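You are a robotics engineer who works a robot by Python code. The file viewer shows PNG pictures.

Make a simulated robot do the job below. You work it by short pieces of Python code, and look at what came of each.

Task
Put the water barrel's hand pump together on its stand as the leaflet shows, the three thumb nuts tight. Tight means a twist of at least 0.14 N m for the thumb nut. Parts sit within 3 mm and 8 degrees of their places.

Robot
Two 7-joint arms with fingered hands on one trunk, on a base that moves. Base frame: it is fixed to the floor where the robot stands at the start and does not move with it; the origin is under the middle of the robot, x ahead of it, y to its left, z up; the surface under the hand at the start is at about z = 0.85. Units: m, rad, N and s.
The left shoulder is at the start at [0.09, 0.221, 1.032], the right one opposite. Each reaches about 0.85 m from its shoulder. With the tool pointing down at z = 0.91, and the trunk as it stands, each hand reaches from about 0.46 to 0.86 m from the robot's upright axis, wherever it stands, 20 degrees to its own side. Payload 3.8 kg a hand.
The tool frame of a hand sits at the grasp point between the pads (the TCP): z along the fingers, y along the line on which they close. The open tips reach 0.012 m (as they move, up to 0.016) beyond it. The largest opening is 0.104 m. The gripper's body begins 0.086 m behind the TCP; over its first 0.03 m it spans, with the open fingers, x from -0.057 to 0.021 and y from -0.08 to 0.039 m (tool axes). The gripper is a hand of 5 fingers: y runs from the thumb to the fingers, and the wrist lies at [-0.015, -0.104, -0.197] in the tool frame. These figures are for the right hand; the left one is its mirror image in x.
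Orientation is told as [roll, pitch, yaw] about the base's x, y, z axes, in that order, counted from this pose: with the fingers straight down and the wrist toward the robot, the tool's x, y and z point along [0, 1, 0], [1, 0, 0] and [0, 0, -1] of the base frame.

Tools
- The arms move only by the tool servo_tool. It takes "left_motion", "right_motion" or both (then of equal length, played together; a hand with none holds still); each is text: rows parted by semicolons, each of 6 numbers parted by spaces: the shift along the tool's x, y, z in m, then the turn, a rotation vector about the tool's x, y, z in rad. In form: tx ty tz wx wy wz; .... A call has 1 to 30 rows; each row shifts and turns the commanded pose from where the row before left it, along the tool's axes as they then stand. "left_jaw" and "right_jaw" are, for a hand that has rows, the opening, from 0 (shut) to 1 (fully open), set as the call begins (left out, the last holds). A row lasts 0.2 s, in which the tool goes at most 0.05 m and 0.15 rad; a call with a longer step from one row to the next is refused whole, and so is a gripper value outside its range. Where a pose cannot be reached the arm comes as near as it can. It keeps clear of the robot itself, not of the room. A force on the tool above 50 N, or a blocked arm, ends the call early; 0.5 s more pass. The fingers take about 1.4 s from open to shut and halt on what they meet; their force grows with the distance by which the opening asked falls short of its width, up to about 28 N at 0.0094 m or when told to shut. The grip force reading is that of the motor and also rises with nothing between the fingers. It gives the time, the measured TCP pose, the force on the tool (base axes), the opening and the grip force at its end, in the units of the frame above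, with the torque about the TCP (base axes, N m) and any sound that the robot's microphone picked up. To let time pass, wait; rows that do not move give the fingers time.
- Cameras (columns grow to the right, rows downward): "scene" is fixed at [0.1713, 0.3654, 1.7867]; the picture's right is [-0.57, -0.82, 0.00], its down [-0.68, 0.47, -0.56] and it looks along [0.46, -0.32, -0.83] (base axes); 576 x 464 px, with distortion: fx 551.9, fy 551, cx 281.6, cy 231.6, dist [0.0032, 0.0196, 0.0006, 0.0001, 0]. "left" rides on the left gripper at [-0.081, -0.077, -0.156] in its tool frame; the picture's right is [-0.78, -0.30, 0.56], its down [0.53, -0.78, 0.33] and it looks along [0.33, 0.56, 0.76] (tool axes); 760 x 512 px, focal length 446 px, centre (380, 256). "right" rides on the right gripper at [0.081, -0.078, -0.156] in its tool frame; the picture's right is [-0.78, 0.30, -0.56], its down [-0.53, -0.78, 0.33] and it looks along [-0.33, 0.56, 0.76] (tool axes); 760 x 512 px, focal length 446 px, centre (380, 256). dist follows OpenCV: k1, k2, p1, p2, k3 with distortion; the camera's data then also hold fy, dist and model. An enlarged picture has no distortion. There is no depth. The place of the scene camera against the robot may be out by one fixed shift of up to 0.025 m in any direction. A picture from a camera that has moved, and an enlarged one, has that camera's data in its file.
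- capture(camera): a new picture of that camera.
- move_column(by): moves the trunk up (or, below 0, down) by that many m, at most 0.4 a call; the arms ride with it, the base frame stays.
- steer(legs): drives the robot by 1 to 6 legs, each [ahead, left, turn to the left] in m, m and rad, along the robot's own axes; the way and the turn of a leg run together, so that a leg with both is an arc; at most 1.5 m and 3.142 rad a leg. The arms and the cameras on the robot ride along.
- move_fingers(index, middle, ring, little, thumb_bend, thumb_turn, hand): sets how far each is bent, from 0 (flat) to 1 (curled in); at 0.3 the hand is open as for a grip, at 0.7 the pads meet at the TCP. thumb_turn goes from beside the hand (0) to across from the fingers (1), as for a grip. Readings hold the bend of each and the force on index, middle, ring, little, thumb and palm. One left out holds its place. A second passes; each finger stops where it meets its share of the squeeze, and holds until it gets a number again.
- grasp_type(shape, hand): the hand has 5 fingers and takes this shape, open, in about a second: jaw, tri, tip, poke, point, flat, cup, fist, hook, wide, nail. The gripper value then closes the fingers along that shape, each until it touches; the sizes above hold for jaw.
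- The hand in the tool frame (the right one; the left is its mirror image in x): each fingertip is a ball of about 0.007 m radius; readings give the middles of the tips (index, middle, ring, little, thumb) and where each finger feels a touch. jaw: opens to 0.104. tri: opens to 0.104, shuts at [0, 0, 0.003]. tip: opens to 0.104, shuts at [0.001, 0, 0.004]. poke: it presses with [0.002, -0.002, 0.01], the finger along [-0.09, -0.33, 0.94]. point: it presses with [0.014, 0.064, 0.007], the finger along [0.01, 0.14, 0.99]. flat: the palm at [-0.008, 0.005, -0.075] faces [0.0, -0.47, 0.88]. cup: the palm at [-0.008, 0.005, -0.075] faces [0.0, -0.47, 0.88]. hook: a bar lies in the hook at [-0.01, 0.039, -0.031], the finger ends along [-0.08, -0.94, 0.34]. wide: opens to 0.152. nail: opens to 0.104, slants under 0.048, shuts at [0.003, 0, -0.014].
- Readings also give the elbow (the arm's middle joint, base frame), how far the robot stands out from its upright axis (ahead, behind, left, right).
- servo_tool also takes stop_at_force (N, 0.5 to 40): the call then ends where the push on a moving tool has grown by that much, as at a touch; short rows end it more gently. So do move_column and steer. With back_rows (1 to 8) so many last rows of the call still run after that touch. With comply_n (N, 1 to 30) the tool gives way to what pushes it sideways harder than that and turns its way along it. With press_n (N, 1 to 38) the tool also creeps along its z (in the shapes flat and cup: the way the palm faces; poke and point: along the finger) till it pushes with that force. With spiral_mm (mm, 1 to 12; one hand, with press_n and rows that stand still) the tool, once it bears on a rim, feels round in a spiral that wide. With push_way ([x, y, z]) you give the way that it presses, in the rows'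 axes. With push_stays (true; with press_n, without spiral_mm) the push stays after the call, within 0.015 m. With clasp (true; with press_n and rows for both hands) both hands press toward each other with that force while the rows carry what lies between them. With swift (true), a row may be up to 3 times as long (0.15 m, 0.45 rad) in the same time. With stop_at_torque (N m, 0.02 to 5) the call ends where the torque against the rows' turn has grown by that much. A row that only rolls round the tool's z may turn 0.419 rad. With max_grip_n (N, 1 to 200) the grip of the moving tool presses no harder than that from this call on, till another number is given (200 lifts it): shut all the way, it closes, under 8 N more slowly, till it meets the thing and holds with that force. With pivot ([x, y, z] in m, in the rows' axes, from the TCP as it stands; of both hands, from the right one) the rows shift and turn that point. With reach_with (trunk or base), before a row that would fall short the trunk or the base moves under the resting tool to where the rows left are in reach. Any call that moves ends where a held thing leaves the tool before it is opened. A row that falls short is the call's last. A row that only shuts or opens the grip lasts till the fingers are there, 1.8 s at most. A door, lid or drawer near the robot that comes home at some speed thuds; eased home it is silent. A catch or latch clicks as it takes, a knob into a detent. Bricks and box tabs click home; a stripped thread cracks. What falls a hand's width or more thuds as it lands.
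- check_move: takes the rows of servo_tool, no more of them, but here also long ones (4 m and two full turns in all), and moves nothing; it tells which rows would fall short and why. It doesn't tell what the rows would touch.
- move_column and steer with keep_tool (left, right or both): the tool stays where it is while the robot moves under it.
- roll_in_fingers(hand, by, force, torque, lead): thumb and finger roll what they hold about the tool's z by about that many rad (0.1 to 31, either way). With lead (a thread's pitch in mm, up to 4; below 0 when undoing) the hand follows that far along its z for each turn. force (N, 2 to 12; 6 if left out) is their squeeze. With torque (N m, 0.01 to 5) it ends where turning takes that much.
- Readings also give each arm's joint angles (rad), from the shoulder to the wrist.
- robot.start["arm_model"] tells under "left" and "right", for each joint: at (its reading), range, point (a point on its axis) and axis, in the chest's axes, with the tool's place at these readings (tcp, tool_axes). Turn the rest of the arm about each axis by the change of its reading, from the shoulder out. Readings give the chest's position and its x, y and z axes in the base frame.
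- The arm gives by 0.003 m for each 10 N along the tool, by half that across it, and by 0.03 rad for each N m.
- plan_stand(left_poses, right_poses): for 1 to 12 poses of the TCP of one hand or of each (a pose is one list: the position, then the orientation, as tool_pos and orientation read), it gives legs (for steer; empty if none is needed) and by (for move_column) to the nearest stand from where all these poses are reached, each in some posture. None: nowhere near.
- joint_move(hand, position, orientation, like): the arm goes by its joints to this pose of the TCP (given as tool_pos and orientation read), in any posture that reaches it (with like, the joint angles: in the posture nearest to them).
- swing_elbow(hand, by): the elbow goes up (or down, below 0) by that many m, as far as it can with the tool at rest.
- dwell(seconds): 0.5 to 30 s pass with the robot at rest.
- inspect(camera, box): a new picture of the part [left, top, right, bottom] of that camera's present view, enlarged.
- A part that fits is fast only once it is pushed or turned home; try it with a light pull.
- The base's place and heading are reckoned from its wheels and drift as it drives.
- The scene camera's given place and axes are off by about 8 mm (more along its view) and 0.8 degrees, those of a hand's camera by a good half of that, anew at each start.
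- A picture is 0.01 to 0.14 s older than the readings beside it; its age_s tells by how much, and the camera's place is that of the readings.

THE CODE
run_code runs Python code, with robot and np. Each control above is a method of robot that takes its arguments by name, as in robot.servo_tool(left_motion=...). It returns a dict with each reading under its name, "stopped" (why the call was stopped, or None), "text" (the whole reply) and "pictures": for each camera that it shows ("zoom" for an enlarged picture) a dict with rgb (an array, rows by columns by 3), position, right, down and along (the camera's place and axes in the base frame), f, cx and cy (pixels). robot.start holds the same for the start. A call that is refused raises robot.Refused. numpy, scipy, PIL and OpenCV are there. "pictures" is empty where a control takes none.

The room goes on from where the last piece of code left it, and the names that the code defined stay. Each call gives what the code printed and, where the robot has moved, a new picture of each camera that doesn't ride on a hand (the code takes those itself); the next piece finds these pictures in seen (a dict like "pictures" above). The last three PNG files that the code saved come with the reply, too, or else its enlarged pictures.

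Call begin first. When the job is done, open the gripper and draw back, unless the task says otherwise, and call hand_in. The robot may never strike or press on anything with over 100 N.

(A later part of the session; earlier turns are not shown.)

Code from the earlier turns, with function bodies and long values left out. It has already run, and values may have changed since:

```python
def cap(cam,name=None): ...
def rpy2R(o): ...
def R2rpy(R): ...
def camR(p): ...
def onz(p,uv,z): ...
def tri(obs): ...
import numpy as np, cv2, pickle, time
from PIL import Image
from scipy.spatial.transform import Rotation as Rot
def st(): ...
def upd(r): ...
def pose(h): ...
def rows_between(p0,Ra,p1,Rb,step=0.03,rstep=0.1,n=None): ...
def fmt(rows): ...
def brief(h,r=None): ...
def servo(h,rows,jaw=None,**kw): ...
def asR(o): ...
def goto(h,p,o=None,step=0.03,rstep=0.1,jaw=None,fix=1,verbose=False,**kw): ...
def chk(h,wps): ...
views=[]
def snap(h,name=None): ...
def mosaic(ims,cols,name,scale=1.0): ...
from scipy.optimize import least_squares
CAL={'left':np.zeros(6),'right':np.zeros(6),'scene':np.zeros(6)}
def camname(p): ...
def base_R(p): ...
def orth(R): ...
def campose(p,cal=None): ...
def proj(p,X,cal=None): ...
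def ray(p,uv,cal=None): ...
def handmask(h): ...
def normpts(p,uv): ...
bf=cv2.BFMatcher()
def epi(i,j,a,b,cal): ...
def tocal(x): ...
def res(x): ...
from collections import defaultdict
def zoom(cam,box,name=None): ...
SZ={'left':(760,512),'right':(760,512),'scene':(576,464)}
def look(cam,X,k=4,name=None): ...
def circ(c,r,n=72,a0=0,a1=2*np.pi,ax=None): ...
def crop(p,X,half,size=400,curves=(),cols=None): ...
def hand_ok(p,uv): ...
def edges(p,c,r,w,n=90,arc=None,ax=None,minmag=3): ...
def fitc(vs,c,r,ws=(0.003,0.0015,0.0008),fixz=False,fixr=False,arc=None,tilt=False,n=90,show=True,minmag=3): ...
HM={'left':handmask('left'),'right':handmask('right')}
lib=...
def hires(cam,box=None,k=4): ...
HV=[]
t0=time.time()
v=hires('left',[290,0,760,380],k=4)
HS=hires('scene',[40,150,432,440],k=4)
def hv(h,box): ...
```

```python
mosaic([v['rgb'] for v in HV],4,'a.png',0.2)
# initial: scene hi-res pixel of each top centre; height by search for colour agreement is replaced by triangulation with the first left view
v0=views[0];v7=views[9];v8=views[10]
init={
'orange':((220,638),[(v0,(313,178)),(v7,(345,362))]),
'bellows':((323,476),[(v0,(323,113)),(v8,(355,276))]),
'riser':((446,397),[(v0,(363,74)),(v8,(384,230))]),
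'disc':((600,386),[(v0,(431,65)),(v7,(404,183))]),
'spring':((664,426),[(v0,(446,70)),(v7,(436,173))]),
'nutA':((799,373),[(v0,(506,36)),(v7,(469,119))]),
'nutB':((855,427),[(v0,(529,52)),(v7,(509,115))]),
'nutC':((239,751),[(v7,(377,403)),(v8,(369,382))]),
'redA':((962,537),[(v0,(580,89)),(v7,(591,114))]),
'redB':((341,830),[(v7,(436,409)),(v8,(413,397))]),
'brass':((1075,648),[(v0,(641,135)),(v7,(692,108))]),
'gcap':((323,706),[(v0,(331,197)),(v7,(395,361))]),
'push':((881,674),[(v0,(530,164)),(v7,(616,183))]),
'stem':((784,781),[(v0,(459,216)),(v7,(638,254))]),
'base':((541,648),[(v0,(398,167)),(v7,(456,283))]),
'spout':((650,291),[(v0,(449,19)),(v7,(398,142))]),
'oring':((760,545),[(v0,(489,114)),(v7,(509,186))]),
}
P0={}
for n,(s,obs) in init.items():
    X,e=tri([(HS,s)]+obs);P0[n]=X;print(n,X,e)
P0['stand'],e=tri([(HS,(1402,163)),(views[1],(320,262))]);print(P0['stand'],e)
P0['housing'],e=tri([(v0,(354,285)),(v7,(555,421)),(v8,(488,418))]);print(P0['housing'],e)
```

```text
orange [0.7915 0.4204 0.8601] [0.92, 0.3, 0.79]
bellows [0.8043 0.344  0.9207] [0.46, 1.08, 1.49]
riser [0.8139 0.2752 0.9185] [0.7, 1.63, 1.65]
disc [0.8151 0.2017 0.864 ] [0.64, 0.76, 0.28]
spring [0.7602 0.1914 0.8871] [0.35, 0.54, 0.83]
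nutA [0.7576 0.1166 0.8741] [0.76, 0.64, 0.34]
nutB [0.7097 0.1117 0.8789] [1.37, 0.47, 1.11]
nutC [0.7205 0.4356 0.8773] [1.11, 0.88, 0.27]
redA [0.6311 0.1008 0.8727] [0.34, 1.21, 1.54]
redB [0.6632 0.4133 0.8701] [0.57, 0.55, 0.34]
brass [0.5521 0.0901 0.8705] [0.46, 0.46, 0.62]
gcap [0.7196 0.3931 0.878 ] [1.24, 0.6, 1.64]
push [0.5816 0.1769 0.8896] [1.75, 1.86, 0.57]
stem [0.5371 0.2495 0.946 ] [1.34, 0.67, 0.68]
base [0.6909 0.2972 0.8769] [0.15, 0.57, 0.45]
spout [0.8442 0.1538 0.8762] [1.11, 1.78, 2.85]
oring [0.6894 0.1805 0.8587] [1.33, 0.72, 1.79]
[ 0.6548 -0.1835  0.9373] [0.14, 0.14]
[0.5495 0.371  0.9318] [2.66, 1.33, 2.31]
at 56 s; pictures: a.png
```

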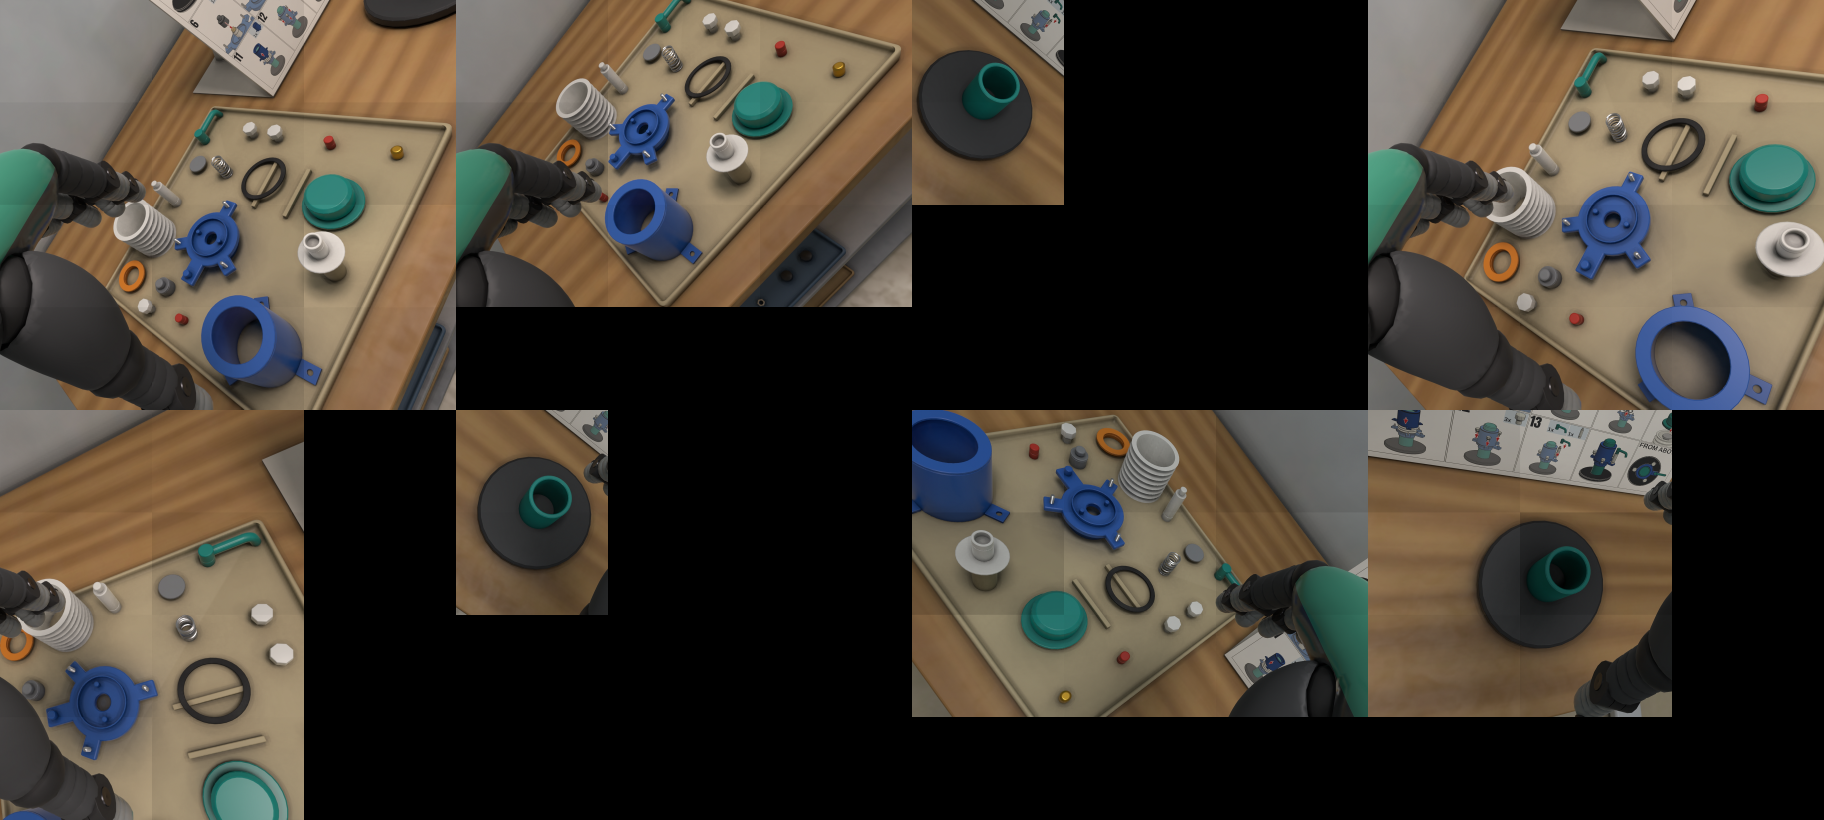

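```python
TV=[HV[0],HV[1],HV[3],HV[4],HV[6],HS];SV=[HV[2],HV[5],HV[7],HS]
def vis(p,X,m=20):
    o,R=campose(p)
    if (np.array(X)-o)@R[:,2]<0.02: return False
    uv=proj(p,X);H,W=p['rgb'].shape[:2]
    return m<uv[0,0]<W-m and m<uv[0,1]<H-m and hand_ok(p,uv)[0]
C={}
def F_(n,key,d,vs=None,**k):
    X=P0[key] if isinstance(key,str) else np.array(key);vs=[v for v in (vs or TV) if vis(v,X)]
    print(n,end=' ');C[n]=fitc(vs,X,d/2,**k);return C[n]
F_('stand_o','stand',0.046,SV);F_('stand_i','stand',0.038,SV,ws=(0.002,0.001))
F_('orange_o','orange',0.046);F_('orange_i','orange',0.029)
F_('bell_o','bellows',0.064);F_('bell_i','bellows',0.052)
F_('disc','disc',0.027)
F_('stem_o','stem',0.017,ws=(0.0015,0.001));F_('stem_i','stem',0.013,ws=(0.0012,0.001))
F_('flange',P0['stem']-[0,0,0.029],0.042)
F_('hous_o','housing',0.08);F_('hous_i','housing',0.056)
F_('oring_o','oring',0.062,tilt=True);F_('oring_i','oring',0.051,tilt=True)
F_('base_hole','base',0.018)
def sheet(items,name,vs,half,size=300):
    ims=[]
    for X,curves,hf in items:
        row=[crop(v,X,hf or half,size,curves) for v in vs if vis(v,X)][:6]
        ims+=row+[np.zeros((size,size,3),np.uint8)]*(6-len(row))
    mosaic(ims,6,name)
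cc=lambda n: circ(C[n][:3],C[n][3],60,ax=C[n][4:])
sheet([(C['stand_o'][:3],[cc('stand_o'),cc('stand_i')],0.035)],'a.png',SV,0.04)
sheet([(C['orange_o'][:3],[cc('orange_o'),cc('orange_i')],0.035),(C['bell_o'][:3],[cc('bell_o'),cc('bell_i')],0.05),(C['disc'][:3],[cc('disc')],0.025),(C['flange'][:3],[cc('stem_o'),cc('stem_i'),cc('flange')],0.04),(C['hous_o'][:3],[cc('hous_o'),cc('hous_i')],0.07),(C['oring_o'][:3],[cc('oring_o'),cc('oring_i')],0.045)],'b.png',TV,0.04)
```

```text
stand_o c [ 0.6578 -0.1865  0.9336] d 0.0437  res 0.05(90) 0.39(56) 0.19(50) 0.24(90)
stand_i c [ 0.6577 -0.1865  0.9335] d 0.0437  res 0.06(90) 0.47(57) 0.32(51) 0.23(90)
orange_o c [0.7928 0.4205 0.86  ] d 0.0527  res 0.34(82) 0.37(29) 0.35(58) 0.10(88) 0.15(90)
orange_i c [0.793  0.4206 0.8597] d 0.0332  res 0.41(89) 0.33(39) 0.56(81) 0.11(90) 0.15(90)
bell_o c [0.8    0.3431 0.9238] d 0.0654  res 0.17(49) 0.24(47) 0.25(51)
bell_i c [0.8035 0.3439 0.9238] d 0.0588  res 0.44(77) 0.09(90) 0.10(90)
disc c [0.8168 0.1996 0.8639] d 0.0319  res 0.30(89) 0.10(87) 0.13(84) 0.35(32) 0.11(87) 0.63(69)
stem_o c [0.5362 0.2497 0.9455] d 0.0157  res 0.54(74) 0.21(82) 0.19(79) 0.50(60) 0.33(77)
stem_i c [0.5377 0.2491 0.9451] d 0.0134  res 0.49(90) 0.28(90) 0.33(72) 0.56(73) 0.11(90)
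flange c [0.5375 0.2489 0.9154] d 0.0459  res 0.24(78) 0.43(77) 0.36(27) 0.31(57) 0.12(90)
hous_o c [0.5493 0.3697 0.939 ] d 0.0802  res 0.09(88) 0.39(37) 0.20(67) 0.40(18) 0.62(45)
hous_i c [0.5491 0.3696 0.9393] d 0.0558  res 0.07(90) 0.40(43) 0.42(90) 0.36(20) 0.54(24)
oring_o c [0.6851 0.1826 0.8668] d 0.0584 tilt [-0.0621 -0.066 ] res 0.31(50) 0.36(31) 0.28(37) 0.17(50) 0.36(33) 0.49(47)
oring_i c [0.69   0.1819 0.8604] d 0.0563 tilt [0.0301 0.206 ] res 0.13(76) 0.35(45) 0.28(53) 0.24(55) 0.29(62) 0.31(86)
base_hole c [0.6881 0.2977 0.8822] d 0.0190  res 0.07(84) 0.27(46) 0.08(87) 0.23(71) 0.35(28) 0.35(87)
at 56 s; pictures: a.png, b.png
```

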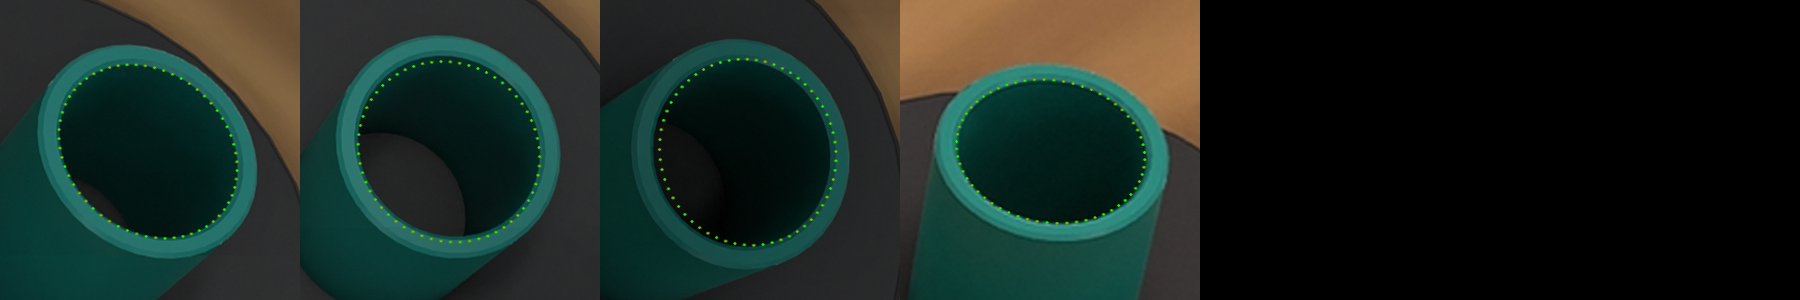

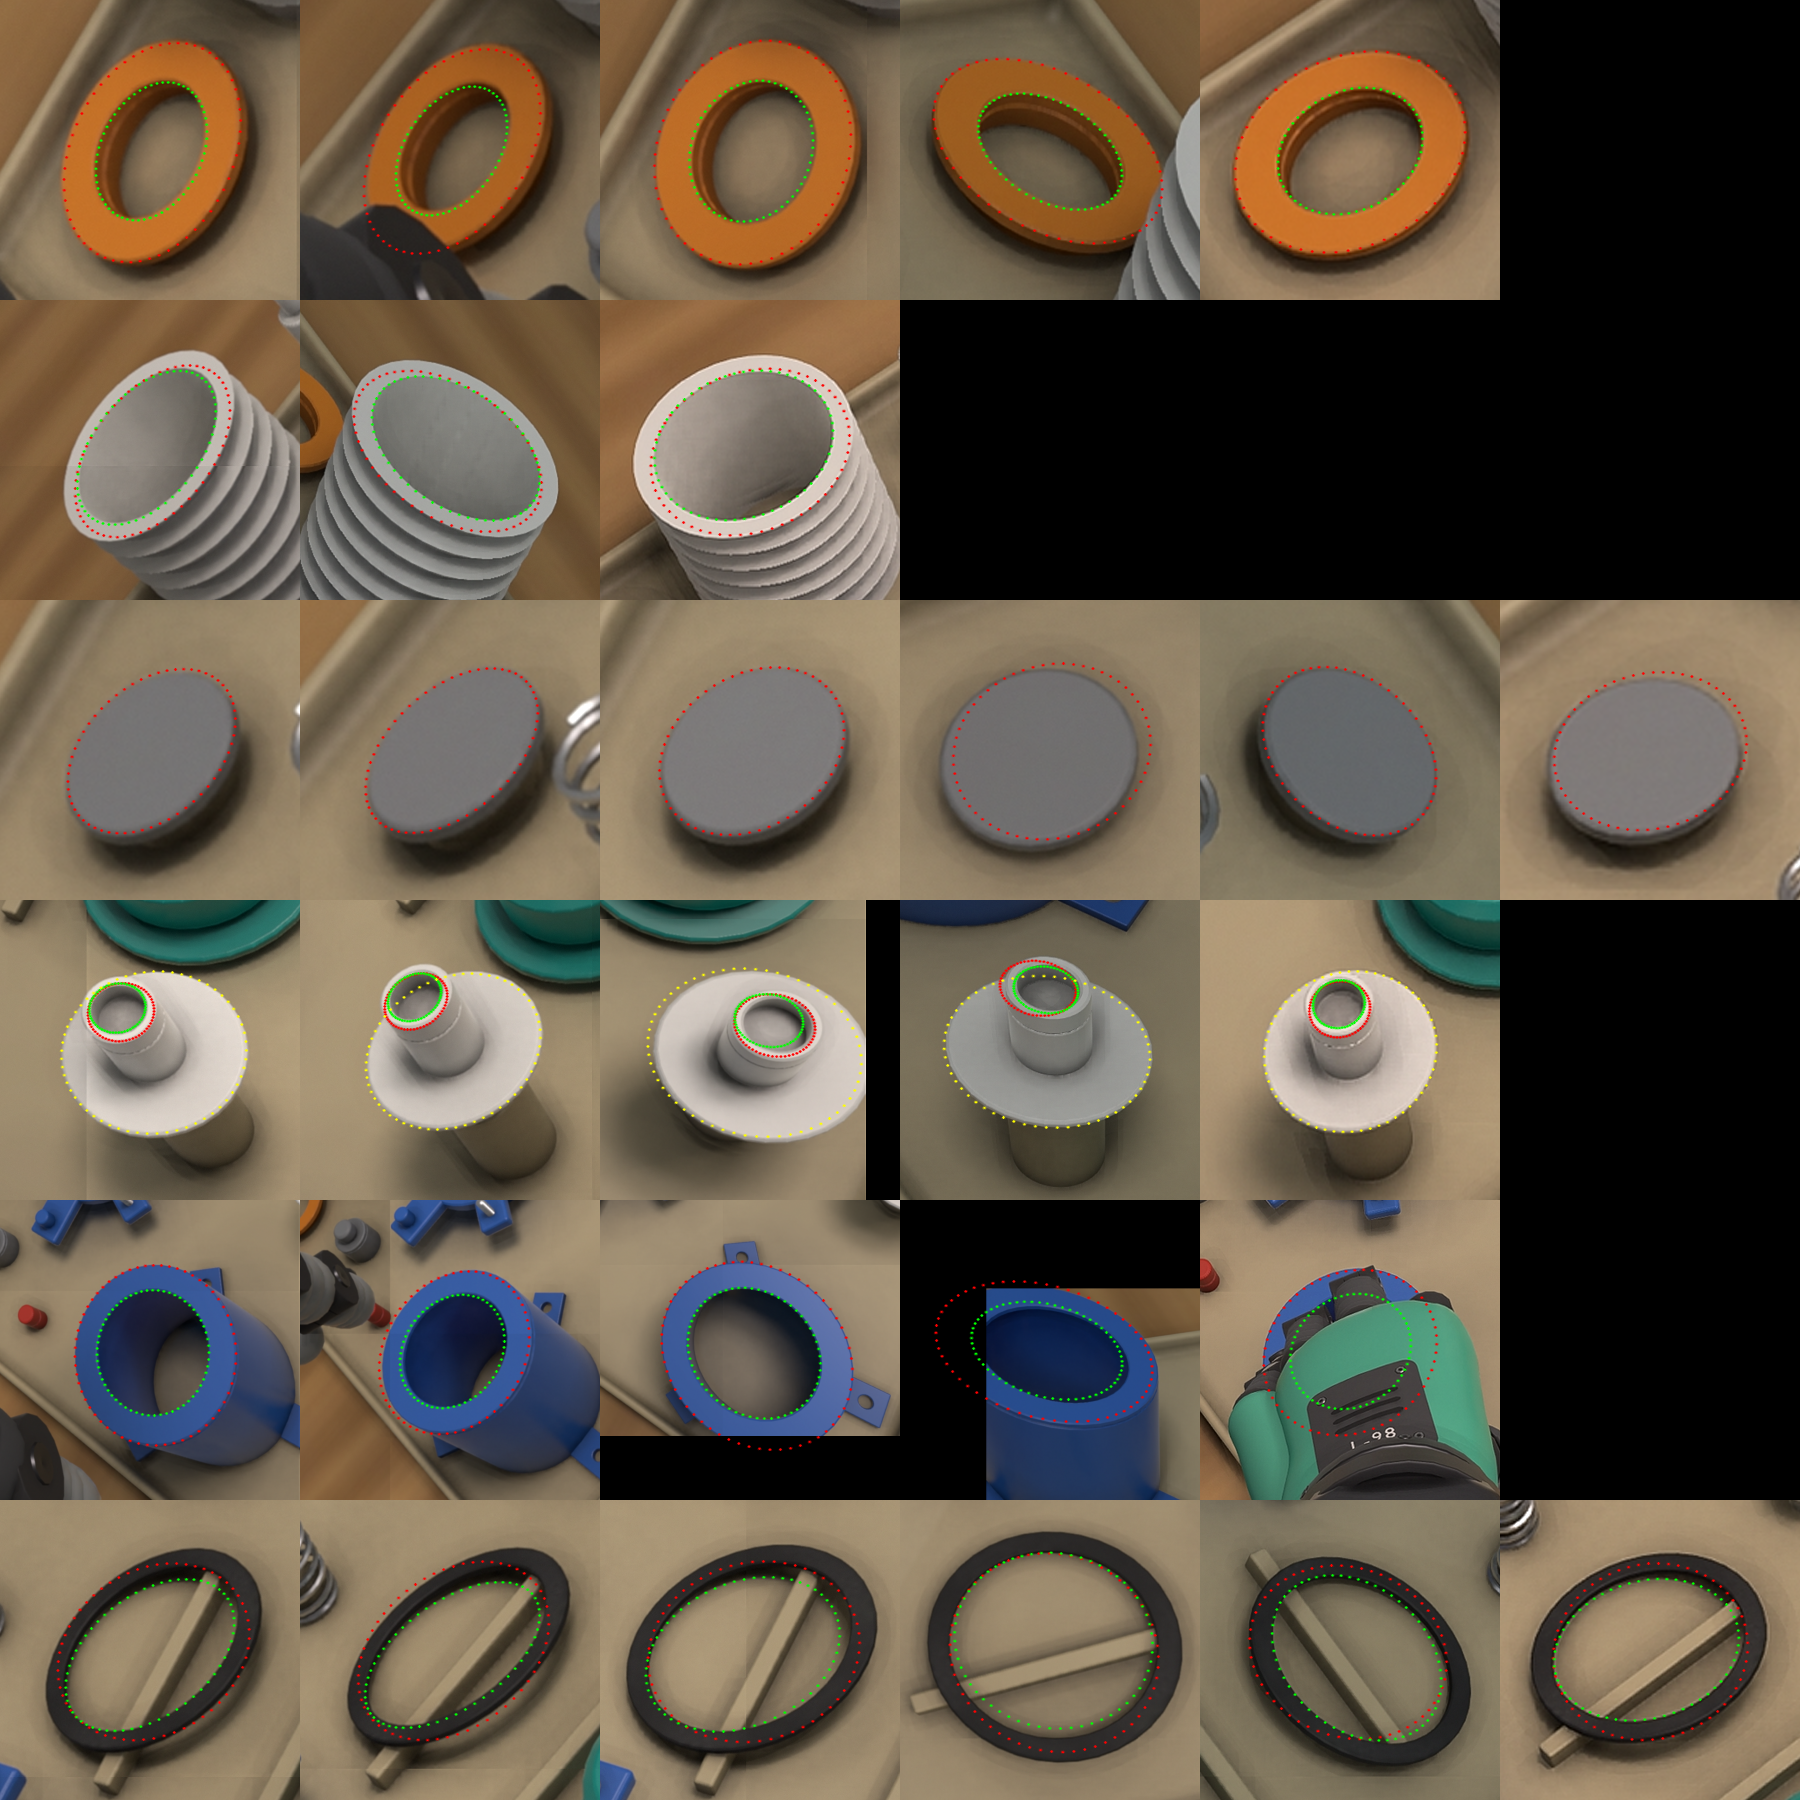

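```python
def campose(p,cal=None):
    c=(cal or CAL)[p['cam']]+p.get('dv',0)
    if 'Rn' not in p: p['Rn']=orth(camR(p))
    Rf=p['Rn']
    return np.array(p['position'])+Rf@c[:3], Rf@Rot.from_rotvec(c[3:]).as_matrix()
def feats(v,sc=1.0,nf=0):
    g=cv2.cvtColor(v['rgb'],cv2.COLOR_RGB2GRAY)
    if sc!=1: g=cv2.resize(g,None,fx=sc,fy=sc,interpolation=cv2.INTER_AREA)
    s=cv2.SIFT_create(nfeatures=nf,contrastThreshold=0.015,enable_precise_upscale=True)
    k,d=s.detectAndCompute(g,None);uv=(np.array([x.pt for x in k])+0.5)/sc-0.5
    v['maskhand']=True;ok=hand_ok(v,uv)
    if v['cam']=='scene':
        f=(uv-[v['cx'],v['cy']])*551.9/v['f']+[281.6,231.6];ok=(f[:,1]<335)&(f[:,0]<420)
    return uv[ok],d[ok]
HS2=hires('scene',[190,0,410,210],k=3)
AV=views+HV+[HS,HS2]
AF=[feats(v,1.0 if v['f']<600 else (0.5 if v['cam']!='scene' else 0.7)) for v in AV]
print([len(f[0]) for f in AF])
AN=[normpts(v,f[0]) for v,f in zip(AV,AF)]
def epi2(Pi,Pj,a,b):
    (oi,Ri),(oj,Rj)=Pi,Pj
    da=a@Ri.T;db=b@Rj.T;t=oj-oi;t=t/np.linalg.norm(t)
    na=np.cross(t,da);nb=np.cross(t,db)
    return (na*db).sum(1)/np.sqrt((na**2).sum(1)+(nb**2).sum(1))*446
pairs=[]
for i in range(len(AV)):
    for j in range(i+1,len(AV)):
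        if np.linalg.norm(AV[i]['position']-AV[j]['position'])<0.03: continue
        m=bf.knnMatch(AF[i][1],AF[j][1],k=2)
        g=[(x.queryIdx,x.trainIdx) for x,y in m if x.distance<0.72*y.distance]
        if len(g)<3: continue
        g=np.array(g);e=epi2(campose(AV[i]),campose(AV[j]),AN[i][g[:,0]],AN[j][g[:,1]]);k=np.abs(e)<3
        if k.sum()>=3: pairs.append((i,j,g[k]))
print(len(pairs),sum(len(p[2]) for p in pairs))
# tracks
par={}
def find(a):
    while par.setdefault(a,a)!=a: par[a]=par[par[a]];a=par[a]
    return a
for i,j,g in pairs:
    for a,b in g:
        ka=(i,)+tuple(np.round(AF[i][0][a],2));kb=(j,)+tuple(np.round(AF[j][0][b],2));par[find(ka)]=find(kb)
T=defaultdict(list)
for k in list(par): T[find(k)].append(k)
tracks=[]
for t in T.values():
    if len(t)<3 or len(set(k[0] for k in t))<len(t): continue
    X,e=tri([(AV[k[0]],k[1:]) for k in t])
    if max(e)<4 and 0.84<X[2]<1.15 and 0.4<X[0]<1.1: tracks.append((X,t))
print(len(tracks),np.bincount([k[0] for X,t in tracks for k in t]))
```

```text
[776, 984, 700, 687, 842, 1096, 571, 577, 491, 646, 856, 984, 758, 1056, 872, 913, 1032, 990, 864, 979, 747, 64, 643, 441, 43, 515, 440, 777, 1162]
327 17895
787 [ 50 278 190  99 208 288 115 101  61 104 132 233 112 266 248 145 225 258 239 141  55  12  71  17   4  47  63 133 315]
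at 56 s; pictures: 184_zoom.png, 185_zoom.png, 186_zoom.png
```

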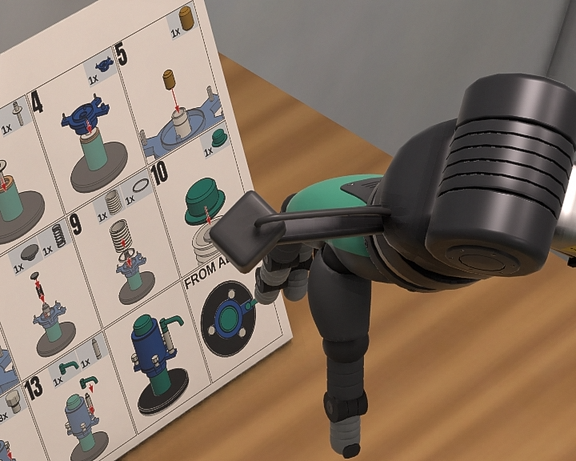

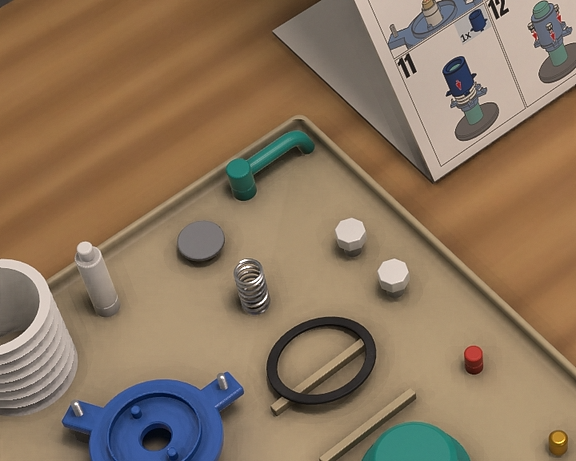

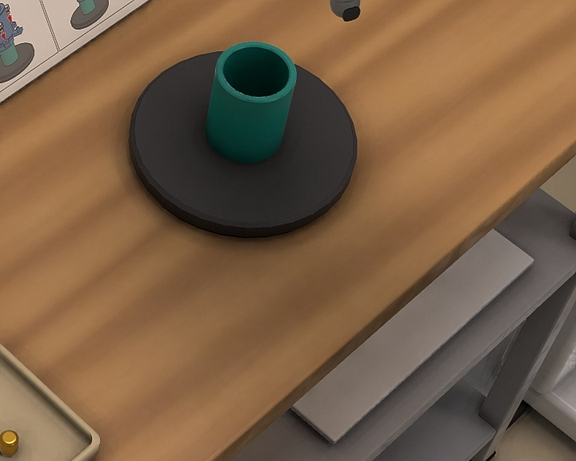

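```python
from scipy.sparse import lil_matrix, csr_matrix, vstack as spv
from scipy.sparse.linalg import spsolve
import scipy.sparse as sp
cams=['left','right','scene']
def BA(sig_t,sig_r,iters=8,extra=None):
    nv=len(AV);nt=len(tracks)
    X=np.array([t[0] for t in tracks]);cal={k:v.copy() for k,v in CAL.items()};dv=np.zeros((nv,6))
    ob=[(np.array([ti for ti,(x,t) in enumerate(tracks) for k in t if k[0]==i],int),np.array([k[1:] for x,t in tracks for k in t if k[0]==i]).reshape(-1,2)) for i in range(nv)]
    N=18+6*nv+3*nt
    for it in range(iters):
        R_=[];I=[];J=[];V=[];row=0;per=[]
        for i,v in enumerate(AV):
            ti,uv=ob[i]
            if len(ti)==0: per.append(0);continue
            sc=(446 if v['cam']!='scene' else 552)/v['f']/(0.3 if v['f']<600 else 0.2)
            def f(d,Xp):
                v['dv']=d;return ((proj(v,Xp,cal)-uv)*sc)
            r=f(dv[i],X[ti]);w=np.repeat(1/np.sqrt(1+(r**2).sum(1)/2),2);rr=r.ravel();n=len(rr);rows=row+np.arange(n)
            per.append(np.median(np.linalg.norm(r,axis=1))*(0.3 if v['f']<600 else 0.2))
            for k in range(6):
                d=dv[i].copy();d[k]+=1e-6;g=(f(d,X[ti]).ravel()-rr)/1e-6*w
                I+= [rows,rows];J+=[np.full(n,cams.index(v['cam'])*6+k),np.full(n,18+6*i+k)];V+=[g,g]
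            for k in range(3):
                Xp=X[ti].copy();Xp[:,k]+=1e-6;g=(f(dv[i],Xp).ravel()-rr)/1e-6*w
                I.append(rows);J.append(18+6*nv+3*np.repeat(ti,2)+k);V.append(g)
            v['dv']=dv[i].copy();R_.append(rr*w);row+=n
        A=csr_matrix((np.concatenate(V),(np.concatenate(I),np.concatenate(J))),shape=(row,N));r=np.concatenate(R_)
        pw=np.r_[1/np.array(([0.005]*3+[0.008]*3)*2+[0.02]*3+[0.015]*3),np.concatenate([1/np.array([sig_t]*3+[sig_r]*3) if v['cam']!='scene' else np.ones(6)*1e6 for v in AV]),np.zeros(3*nt)]
        x0=np.r_[np.concatenate([cal[c] for c in cams]),dv.ravel(),np.zeros(3*nt)]
        Hs=(A.T@A+sp.diags(pw**2+1e-3)).tocsc();dx=-spsolve(Hs,A.T@r+pw**2*x0)
        for k,c in enumerate(cams): cal[c]=cal[c]+dx[6*k:6*k+6]
        dv+=dx[18:18+6*nv].reshape(nv,6);X+=dx[18+6*nv:].reshape(nt,3)
    for i,v in enumerate(AV): v['dv']=dv[i].copy()
    cov=np.linalg.inv(Hs.toarray())[:18,:18]
    print('cost',(r**2).sum(),'per view',np.round(per,2));print(np.array([cal[c] for c in cams])*1000);print('sd',np.sqrt(np.diag(cov)).reshape(3,6)*1000)
    return cal,dv,X
cal0,dv0,X0=BA(1e-6,1e-6)
cal1,dv1,X1=BA(0.001,0.002)
print(np.round(dv1*1000,1))
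```

```text
cost 4127.938221690921 per view [0.87 0.56 0.23 1.23 1.05 0.28 0.32 0.48 0.64 0.48 0.29 0.89 0.66 0.43 0.32 0.41 0.74 0.23 0.29 0.22 0.8  0.11 0.34 1.64 2.15 1.25 0.89 0.16 0.12]
[[ -2.0959  -4.3784   6.2677   1.8136   5.0306  -5.5268]
 [  5.3789  -6.4817  -4.2298  -8.856   -5.5879 -14.2064]
 [ -6.7048  12.1058  -3.0709  -0.9215 -15.5243  -2.7346]]
sd [[0.1499 0.1271 0.1073 0.2384 0.2782 0.1446]
 [0.1603 0.1259 0.079  0.2211 0.2409 0.1162]
 [0.6238 0.742  0.2813 0.6581 0.5651 0.259 ]]
cost 2610.9659801837265 per view [0.51 0.17 0.23 0.25 0.24 0.26 0.23 0.36 0.28 0.4  0.3  0.16 0.21 0.15 0.15 0.2  0.18 0.16 0.16 0.15 0.22 0.09 0.25 0.41 0.25 0.19 0.12 0.15 0.12]
[[  0.5775  -3.7181   5.0258   3.8221  -2.1525  -5.8702]
 [  3.1463  -3.7321  -5.0842  -0.2842  -1.1131 -15.8727]
 [ -3.3227  16.3671  -2.4362   3.4797 -19.0389  -2.4682]]
sd [[1.0788 0.7909 1.2943 1.4459 1.3436 1.4913]
 [0.9789 0.9511 1.3161 1.3999 1.4291 1.5043]
 [1.3377 1.46   2.031  1.3639 1.3572 1.4883]]
[[ 0.8  0.5  0.3  1.7  0.5 -0.1]
 [-0.6  0.3  0.2 -1.8  0.8 -0.7]
 [-0.  -0.  -0.   0.  -0.  -0. ]
 [ 0.7 -1.  -0.7 -1.7  0.9 -0.1]
 [-0.6  0.1 -0.5  0.1 -0.5 -1.9]
 [-0.   0.2  0.5  0.1 -0.1 -0.3]
 [-0.6 -0.1  0.2 -1.1 -0.1  0.3]
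 [-0.  -0.1  0.   0.7 -1.6 -0.3]
 [-0.   0.   0.6  2.  -0.8  0.2]
 [-0.1  0.1 -0.1  0.3 -0.1  0.7]
 [-0.   0.4  0.2  0.4  0.9 -0.4]
 [-0.7 -0.1  0.3  0.2 -0.5  0. ]
 [-0.4 -0.3  0.5 -1.5  0.4 -0.3]
 [-0.6 -0.4  1.4 -0.6  0.3 -0.5]
 [ 0.1  0.5 -0.1  1.9  1.3 -2.4]
 [ 1.  -0.1  0.8  0.8 -0.7 -0.1]
 [ 0.  -0.3 -0.   1.5 -1.   0.2]
 [ 0.8 -0.3 -0.8  0.6  0.1  2.9]
 [ 0.   0.1 -0.4  0.4  0.2  0.7]
 [-0.5 -0.1  0.5 -0.2  2.  -0.4]
 [-0.1  0.2 -1.  -0.3 -1.2  1.2]
 [ 0.  -0.6  0.4 -0.5 -0.3  1.6]
 [ 0.1  0.   0.7 -0.5  0.2 -0.5]
 [ 0.4 -0.4 -0.6 -1.2 -0.3  1.2]
 [-0.   1.3 -0.7 -1.  -0.5 -1.4]
 [-0.3 -0.5 -0.7 -0.3 -0.9 -0.9]
 [ 0.9  0.3 -1.2  0.5  0.7  0.1]
 [ 0.   0.   0.  -0.   0.  -0. ]
 [ 0.  -0.   0.   0.   0.   0. ]]
at 56 s; pictures: none, as the robot has not moved
```

```python
CAL.update(cal1)
pickle.dump((CAL,),open('cal.pkl','wb'))
def pr_(h,r): print(np.array(r[h+'_tool_pos']),np.array(r[h+'_orientation']),r[h+'_joint angles'],r['chest position'],r['time_s'])
for i in range(2): pr_('left',upd(robot.dwell(seconds=0.5)))
for i in range(2): pr_('left',servo('left',[np.zeros(6)]))
r=upd(robot.joint_move(hand='left',position=[0.50,0.35,1.15],orientation=[0,0,-0.2],like=st()['left_joint angles']));pr_('left',r);print(r['stopped'])
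for i in range(2): pr_('left',upd(robot.dwell(seconds=0.5)))
for i in range(3):
    pr_('left',servo('left',[np.array([0,0,0.02,0,0,0])]));pr_('left',upd(robot.dwell(seconds=0.5)))
    pr_('left',servo('left',[np.array([0,0,-0.02,0,0,0])]));pr_('left',upd(robot.dwell(seconds=0.5)))
for i in range(3):
    pr_('left',servo('left',[np.array([0.001,0,0,0,0,0])]));
for i in range(3):
    pr_('left',servo('left',[np.array([-0.001,0,0,0,0,0])]));
```

```text
[0.4499 0.3997 1.1503] [-0.002  0.    -0.2  ] [2.154, 1.339, -0.923, 1.676, 1.649, -1.864, 0.182] [0.0495, 0.001, 1.0492] 56.2
[0.4499 0.3997 1.1503] [-0.002  0.002 -0.2  ] [2.154, 1.339, -0.923, 1.676, 1.649, -1.864, 0.182] [0.0495, 0.001, 1.0492] 56.7
[0.4499 0.3997 1.1502] [-0.002  0.002 -0.2  ] [2.154, 1.339, -0.923, 1.676, 1.649, -1.864, 0.182] [0.0495, 0.001, 1.0492] 56.9
[0.4499 0.3997 1.1503] [-0.002  0.002 -0.2  ] [2.154, 1.339, -0.923, 1.676, 1.649, -1.864, 0.182] [0.0495, 0.001, 1.0492] 57.2
[0.4977 0.3502 1.1509] [-0.002  0.    -0.2  ] [2.124, 1.155, -0.916, 1.62, 1.552, -1.845, 0.269] [0.0504, -0.0004, 1.0467] 58.4
None
[0.4978 0.3501 1.1509] [-0.002  0.    -0.2  ] [2.124, 1.157, -0.918, 1.621, 1.552, -1.843, 0.269] [0.0505, -0.0005, 1.0467] 58.9
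[0.4979 0.3501 1.1509] [-0.002  0.    -0.2  ] [2.124, 1.157, -0.918, 1.62, 1.552, -1.843, 0.269] [0.0506, -0.0005, 1.0467] 59.4
[0.5012 0.3508 1.1312] [-0.002  0.002 -0.2  ] [2.068, 1.203, -0.916, 1.677, 1.562, -1.794, 0.278] [0.0506, -0.0005, 1.0467] 60.2
[0.501  0.3503 1.1315] [-0.002  0.002 -0.2  ] [2.07, 1.203, -0.916, 1.677, 1.562, -1.794, 0.278] [0.0506, -0.0005, 1.0466] 60.7
[0.5016 0.3497 1.1497] [-0.002  0.    -0.2  ] [2.112, 1.152, -0.906, 1.616, 1.545, -1.843, 0.265] [0.0506, -0.0005, 1.0466] 61.4
[0.5015 0.3497 1.1495] [-0.002  0.    -0.2  ] [2.112, 1.154, -0.906, 1.618, 1.545, -1.843, 0.265] [0.0506, -0.0005, 1.0466] 61.9
[0.5022 0.3496 1.1293] [-0.002  0.002 -0.2  ] [2.058, 1.201, -0.904, 1.682, 1.559, -1.798, 0.281] [0.0506, -0.0006, 1.0467] 62.6
[0.5023 0.3497 1.1295] [-0.002  0.002 -0.2  ] [2.058, 1.201, -0.904, 1.681, 1.559, -1.798, 0.281] [0.0506, -0.0005, 1.0466] 63.1
[0.5003 0.3487 1.1519] [-0.002  0.    -0.2  ] [2.105, 1.145, -0.894, 1.618, 1.539, -1.852, 0.269] [0.0506, -0.0004, 1.0466] 63.8
[0.5004 0.3486 1.1517] [-0.002  0.002 -0.2  ] [2.105, 1.145, -0.894, 1.618, 1.539, -1.85, 0.269] [0.0506, -0.0005, 1.0466] 64.3
[0.5018 0.3503 1.1278] [-0.002  0.002 -0.2  ] [2.044, 1.199, -0.89, 1.681, 1.553, -1.798, 0.278] [0.0506, -0.0004, 1.0466] 65.0
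[0.5016 0.35   1.1281] [-0.002  0.    -0.2  ] [2.046, 1.199, -0.89, 1.681, 1.553, -1.798, 0.278] [0.0506, -0.0005, 1.0466] 65.5
[0.5001 0.3502 1.1475] [-0.002  0.    -0.2  ] [2.087, 1.154, -0.88, 1.63, 1.539, -1.85, 0.271] [0.0506, -0.0005, 1.0466] 66.3
[0.5001 0.3502 1.1475] [-0.002  0.    -0.2  ] [2.087, 1.154, -0.88, 1.63, 1.539, -1.848, 0.271] [0.0506, -0.0005, 1.0466] 66.8
[0.5001 0.351  1.1488] [-0.002  0.002 -0.2  ] [2.091, 1.152, -0.88, 1.621, 1.538, -1.854, 0.265] [0.0506, -0.0006, 1.0467] 67.2
[0.5004 0.3513 1.1485] [-0.002  0.002 -0.2  ] [2.093, 1.15, -0.88, 1.618, 1.538, -1.854, 0.264] [0.0506, -0.0005, 1.0466] 67.6
[0.5011 0.3524 1.149 ] [-0.002  0.002 -0.2  ] [2.093, 1.148, -0.878, 1.613, 1.536, -1.855, 0.258] [0.0506, -0.0005, 1.0466] 68.1
[0.5011 0.3524 1.1491] [-0.002  0.002 -0.2  ] [2.093, 1.148, -0.878, 1.613, 1.536, -1.855, 0.258] [0.0506, -0.0005, 1.0466] 68.3
[0.5019 0.351  1.1511] [-0.002  0.002 -0.2  ] [2.094, 1.145, -0.878, 1.611, 1.534, -1.857, 0.262] [0.0506, -0.0006, 1.0467] 68.8
[0.5003 0.3509 1.1518] [-0.002  0.    -0.2  ] [2.093, 1.145, -0.878, 1.62, 1.536, -1.855, 0.267] [0.0506, -0.0006, 1.0466] 69.3
at 69 s; pictures: scene
```

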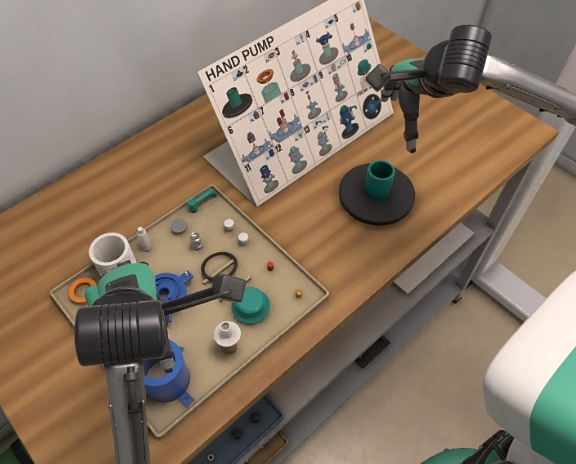

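```python
def shiftpx(a,b):
    ga=cv2.cvtColor(a,cv2.COLOR_RGB2GRAY).astype(np.float32);gb=cv2.cvtColor(b,cv2.COLOR_RGB2GRAY).astype(np.float32)
    h,w=ga.shape;t=ga[h//2-70:h//2+70,w//2-70:w//2+70]
    r=cv2.matchTemplate(gb,t,cv2.TM_CCOEFF_NORMED);y,x=np.unravel_index(r.argmax(),r.shape)
    dx=(r[y,x-1]-r[y,x+1])/2/(r[y,x-1]-2*r[y,x]+r[y,x+1]);dy=(r[y-1,x]-r[y+1,x])/2/(r[y-1,x]-2*r[y,x]+r[y+1,x])
    return np.array([x+dx-(w//2-70),y+dy-(h//2-70)])
box=[75,255,171,332]
z0=zoom('scene',box,'a.png');p0,Ra=pose('left')
Xl=p0+np.array([0.0,0.0,0.11])
def test(rowsl,label):
    for rows in rowsl: servo('left',rows)
    upd(robot.dwell(seconds=0.5));z=zoom('scene',box);p,R=pose('left')
    s=shiftpx(z0['rgb'],z['rgb']);Xn=p+R@Ra.T@(Xl-p0)
    pr=proj(z0,Xn)[0]-proj(z0,Xl)[0];k=np.linalg.norm(Xl-z0['position'])/z0['f']*1000*0.95
    print(label,'read dp',np.round((p-p0)*1000,1),'seen mm',np.round(s*k,2),'from reading mm',np.round(pr*k,2))
e=lambda x,y,z:np.array([x,y,z,0,0,0.])
for i in range(3): test([[e(0,0,-0.02)],[e(0,0,0.02)]],'z back')
for i in range(3): test([[e(0.001,0,0)]],'x+1')
for i in range(3): test([[e(-0.001,0,0)]],'x-1')
for i in range(3): test([[e(0,0.001,0)]],'y+1')
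for i in range(3): test([[e(0,-0.001,0)]],'y-1')
for i in range(2): test([[e(0.03,0,0)],[e(-0.03,0,0)]],'x back')
print([np.round((proj(z0,Xl+d*0.001)[0]-proj(z0,Xl)[0])*np.linalg.norm(Xl-z0['position'])/z0['f']*950,2) for d in np.eye(3)])
```

```text
z back read dp [ 1.  -2.3 -1.9] seen mm [ 1.73 -1.13] from reading mm [ 2.03 -1.07]
z back read dp [-2.3 -2.6 -1.2] seen mm [2.19 0.34] from reading mm [3.54 0.78]
z back read dp [-0.2 -0.8  0. ] seen mm [-0.03 -0.7 ] from reading mm [ 0.75 -0.42]
x+1 read dp [1.2 1.1 0.8] seen mm [-1.4  -1.41] from reading mm [-1.74 -0.88]
x+1 read dp [-0.1  2.4 -0.2] seen mm [-2.88 -0.35] from reading mm [-2.12  1.17]
x+1 read dp [-0.6  1.4 -0.2] seen mm [-3.26  0.59] from reading mm [-0.96  1.21]
x-1 read dp [-0.1  2.1 -0.7] seen mm [-2.34  0.56] from reading mm [-1.74  1.26]
x-1 read dp [ 0.3 -0.6 -0.2] seen mm [-0.73 -0.01] from reading mm [ 0.41 -0.58]
x-1 read dp [-0.9  0.6 -0.9] seen mm [0.15 0.96] from reading mm [0.  1.2]
y+1 read dp [-1.  -1.6 -1.6] seen mm [ 1.23 -0.69] from reading mm [2.24 0.71]
y+1 read dp [ 0.3 -2.2 -1.3] seen mm [ 0.6  -1.39] from reading mm [ 2.1  -0.82]
y+1 read dp [ 1.7 -1.7  0.1] seen mm [ 0.35 -3.02] from reading mm [ 0.78 -2.08]
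y-1 read dp [ 0.8 -2.2 -1.1] seen mm [ 0.98 -1.95] from reading mm [ 1.89 -1.1 ]
y-1 read dp [ 1.  -1.7 -2.1] seen mm [ 0.49 -0.87] from reading mm [ 1.54 -0.68]
y-1 read dp [ 0.  -1.2 -1.4] seen mm [0.69 0.57] from reading mm [ 1.35 -0.07]
x back read dp [-0.7 -1.4 -1.8] seen mm [0.34 1.71] from reading mm [1.92 0.52]
x back read dp [-0.3 -1.4 -3.9] seen mm [0.57 2.43] from reading mm [2.29 1.43]
[array([-0.43, -0.71]), array([-0.9 ,  0.49]), array([-0.23, -0.49])]
at 92 s; pictures: scene, a.png
```

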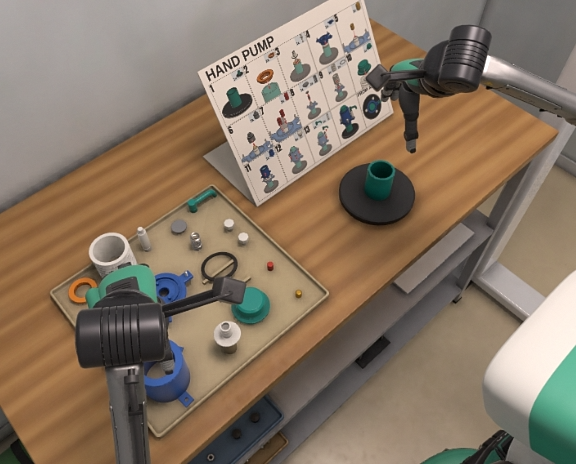

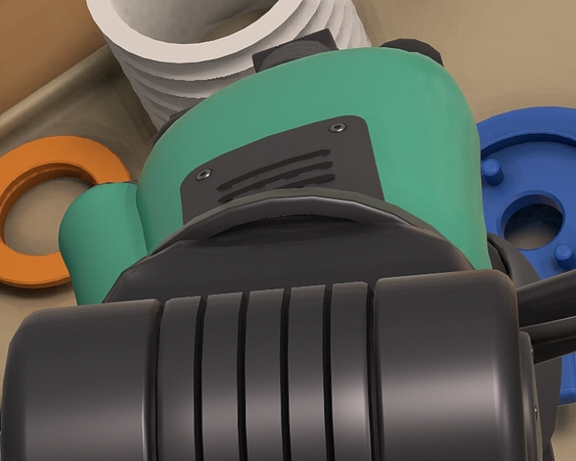

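```python
TVn=[HV[0],HV[1],HV[3],HV[4],HV[6]]
for n in list(C): pass
F_('stand_i',C['stand_i'][:3],0.044,SV,ws=(0.002,0.001));F_('stand_o',C['stand_i'][:3],0.053,SV,ws=(0.0015,0.001))
F_('orange_o',C['orange_o'][:3],0.053);F_('orange_i',C['orange_o'][:3],0.033)
F_('bell_i',C['bell_i'][:3],0.059);F_('bell_o',C['bell_i'][:3],0.072,ws=(0.002,0.001))
F_('disc',C['disc'][:3],0.032)
F_('stem_i',C['stem_i'][:3],0.0135,ws=(0.0012,0.001));F_('stem_o',C['stem_i'][:3],0.018,ws=(0.001,0.0007))
F_('flange',C['flange'][:3],0.046)
F_('hous_o',C['hous_o'][:3],0.08,TVn);F_('hous_i',C['hous_i'][:3],0.056,TVn)
F_('oring_i',C['oring_i'][:3]-[0.002,0,0],0.059,tilt=True);F_('oring_o',C['oring_i'][:3],0.071,tilt=True,ws=(0.002,0.001))
F_('base_hole',C['base_hole'][:3],0.019)
sheet([(C['stand_o'][:3],[cc('stand_o'),cc('stand_i')],0.035)],'a.png',SV,0.04)
sheet([(C['orange_o'][:3],[cc('orange_o'),cc('orange_i')],0.035),(C['bell_o'][:3],[cc('bell_o'),cc('bell_i')],0.05),(C['base_hole'][:3],[cc('base_hole')],0.03),(C['flange'][:3],[cc('stem_o'),cc('stem_i'),cc('flange')],0.04),(C['hous_o'][:3],[cc('hous_o'),cc('hous_i')],0.07),(C['oring_o'][:3],[cc('oring_o'),cc('oring_i')],0.045)],'b.png',TV,0.04)
```

```text
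stand_i c [ 0.6577 -0.1849  0.935 ] d 0.0437  res 0.17(90) 0.54(88) 0.03(90) 0.12(90)
stand_o c [ 0.6577 -0.1849  0.935 ] d 0.0538  res 0.24(90) 0.45(90) 0.03(90) 0.13(90)
orange_o c [0.7879 0.4196 0.8669] d 0.0527  res 0.09(90) 0.35(54) 0.09(90) 0.10(83) 0.12(90)
orange_i c [0.7879 0.4195 0.8669] d 0.0329  res 0.08(90) 0.36(58) 0.07(90) 0.17(90) 0.13(90)
bell_i c [0.7984 0.3438 0.9299] d 0.0585  res 0.16(90) 0.16(90) 0.06(90)
bell_o c [0.7985 0.3438 0.9298] d 0.0719  res 0.17(89) 0.12(90) 0.01(89)
disc c [0.8148 0.2016 0.8678] d 0.0319  res 0.09(87) 0.09(88) 0.08(83) 0.17(89) 0.16(85) 0.13(90)
stem_i c [0.5374 0.2485 0.9447] d 0.0133  res 0.04(90) 0.45(90) 0.61(69) 0.37(73) 0.20(90)
stem_o c [0.5374 0.2484 0.945 ] d 0.0179  res 0.10(86) 0.37(88) 0.41(45) 0.23(42) 0.23(84)
flange c [0.536  0.249  0.9184] d 0.0458  res 0.17(86) 0.08(84) 0.08(78) 0.14(85) 0.11(90)
hous_o c [0.5486 0.3686 0.9397] d 0.0801  res 0.07(87) 0.05(88) 0.07(69) 0.16(53)
hous_i c [0.5486 0.3686 0.9398] d 0.0557  res 0.08(90) 0.06(90) 0.12(89) 0.15(77)
oring_i c [0.6891 0.1826 0.8568] d 0.0583 tilt [-0.0336  0.0533] res 0.16(61) 0.14(64) 0.20(54) 0.36(66) 0.29(65) 0.24(67)
oring_o c [0.689  0.1837 0.8582] d 0.0696 tilt [-0.0313 -0.003 ] res 0.24(66) 0.42(68) 0.26(62) 0.18(57) 0.25(47) 0.34(66)
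base_hole c [0.6877 0.2975 0.8834] d 0.0191  res 0.06(83) 0.12(84) 0.04(85) 0.28(87) 0.09(90) 0.12(83)
at 92 s; pictures: a.png, b.png
```

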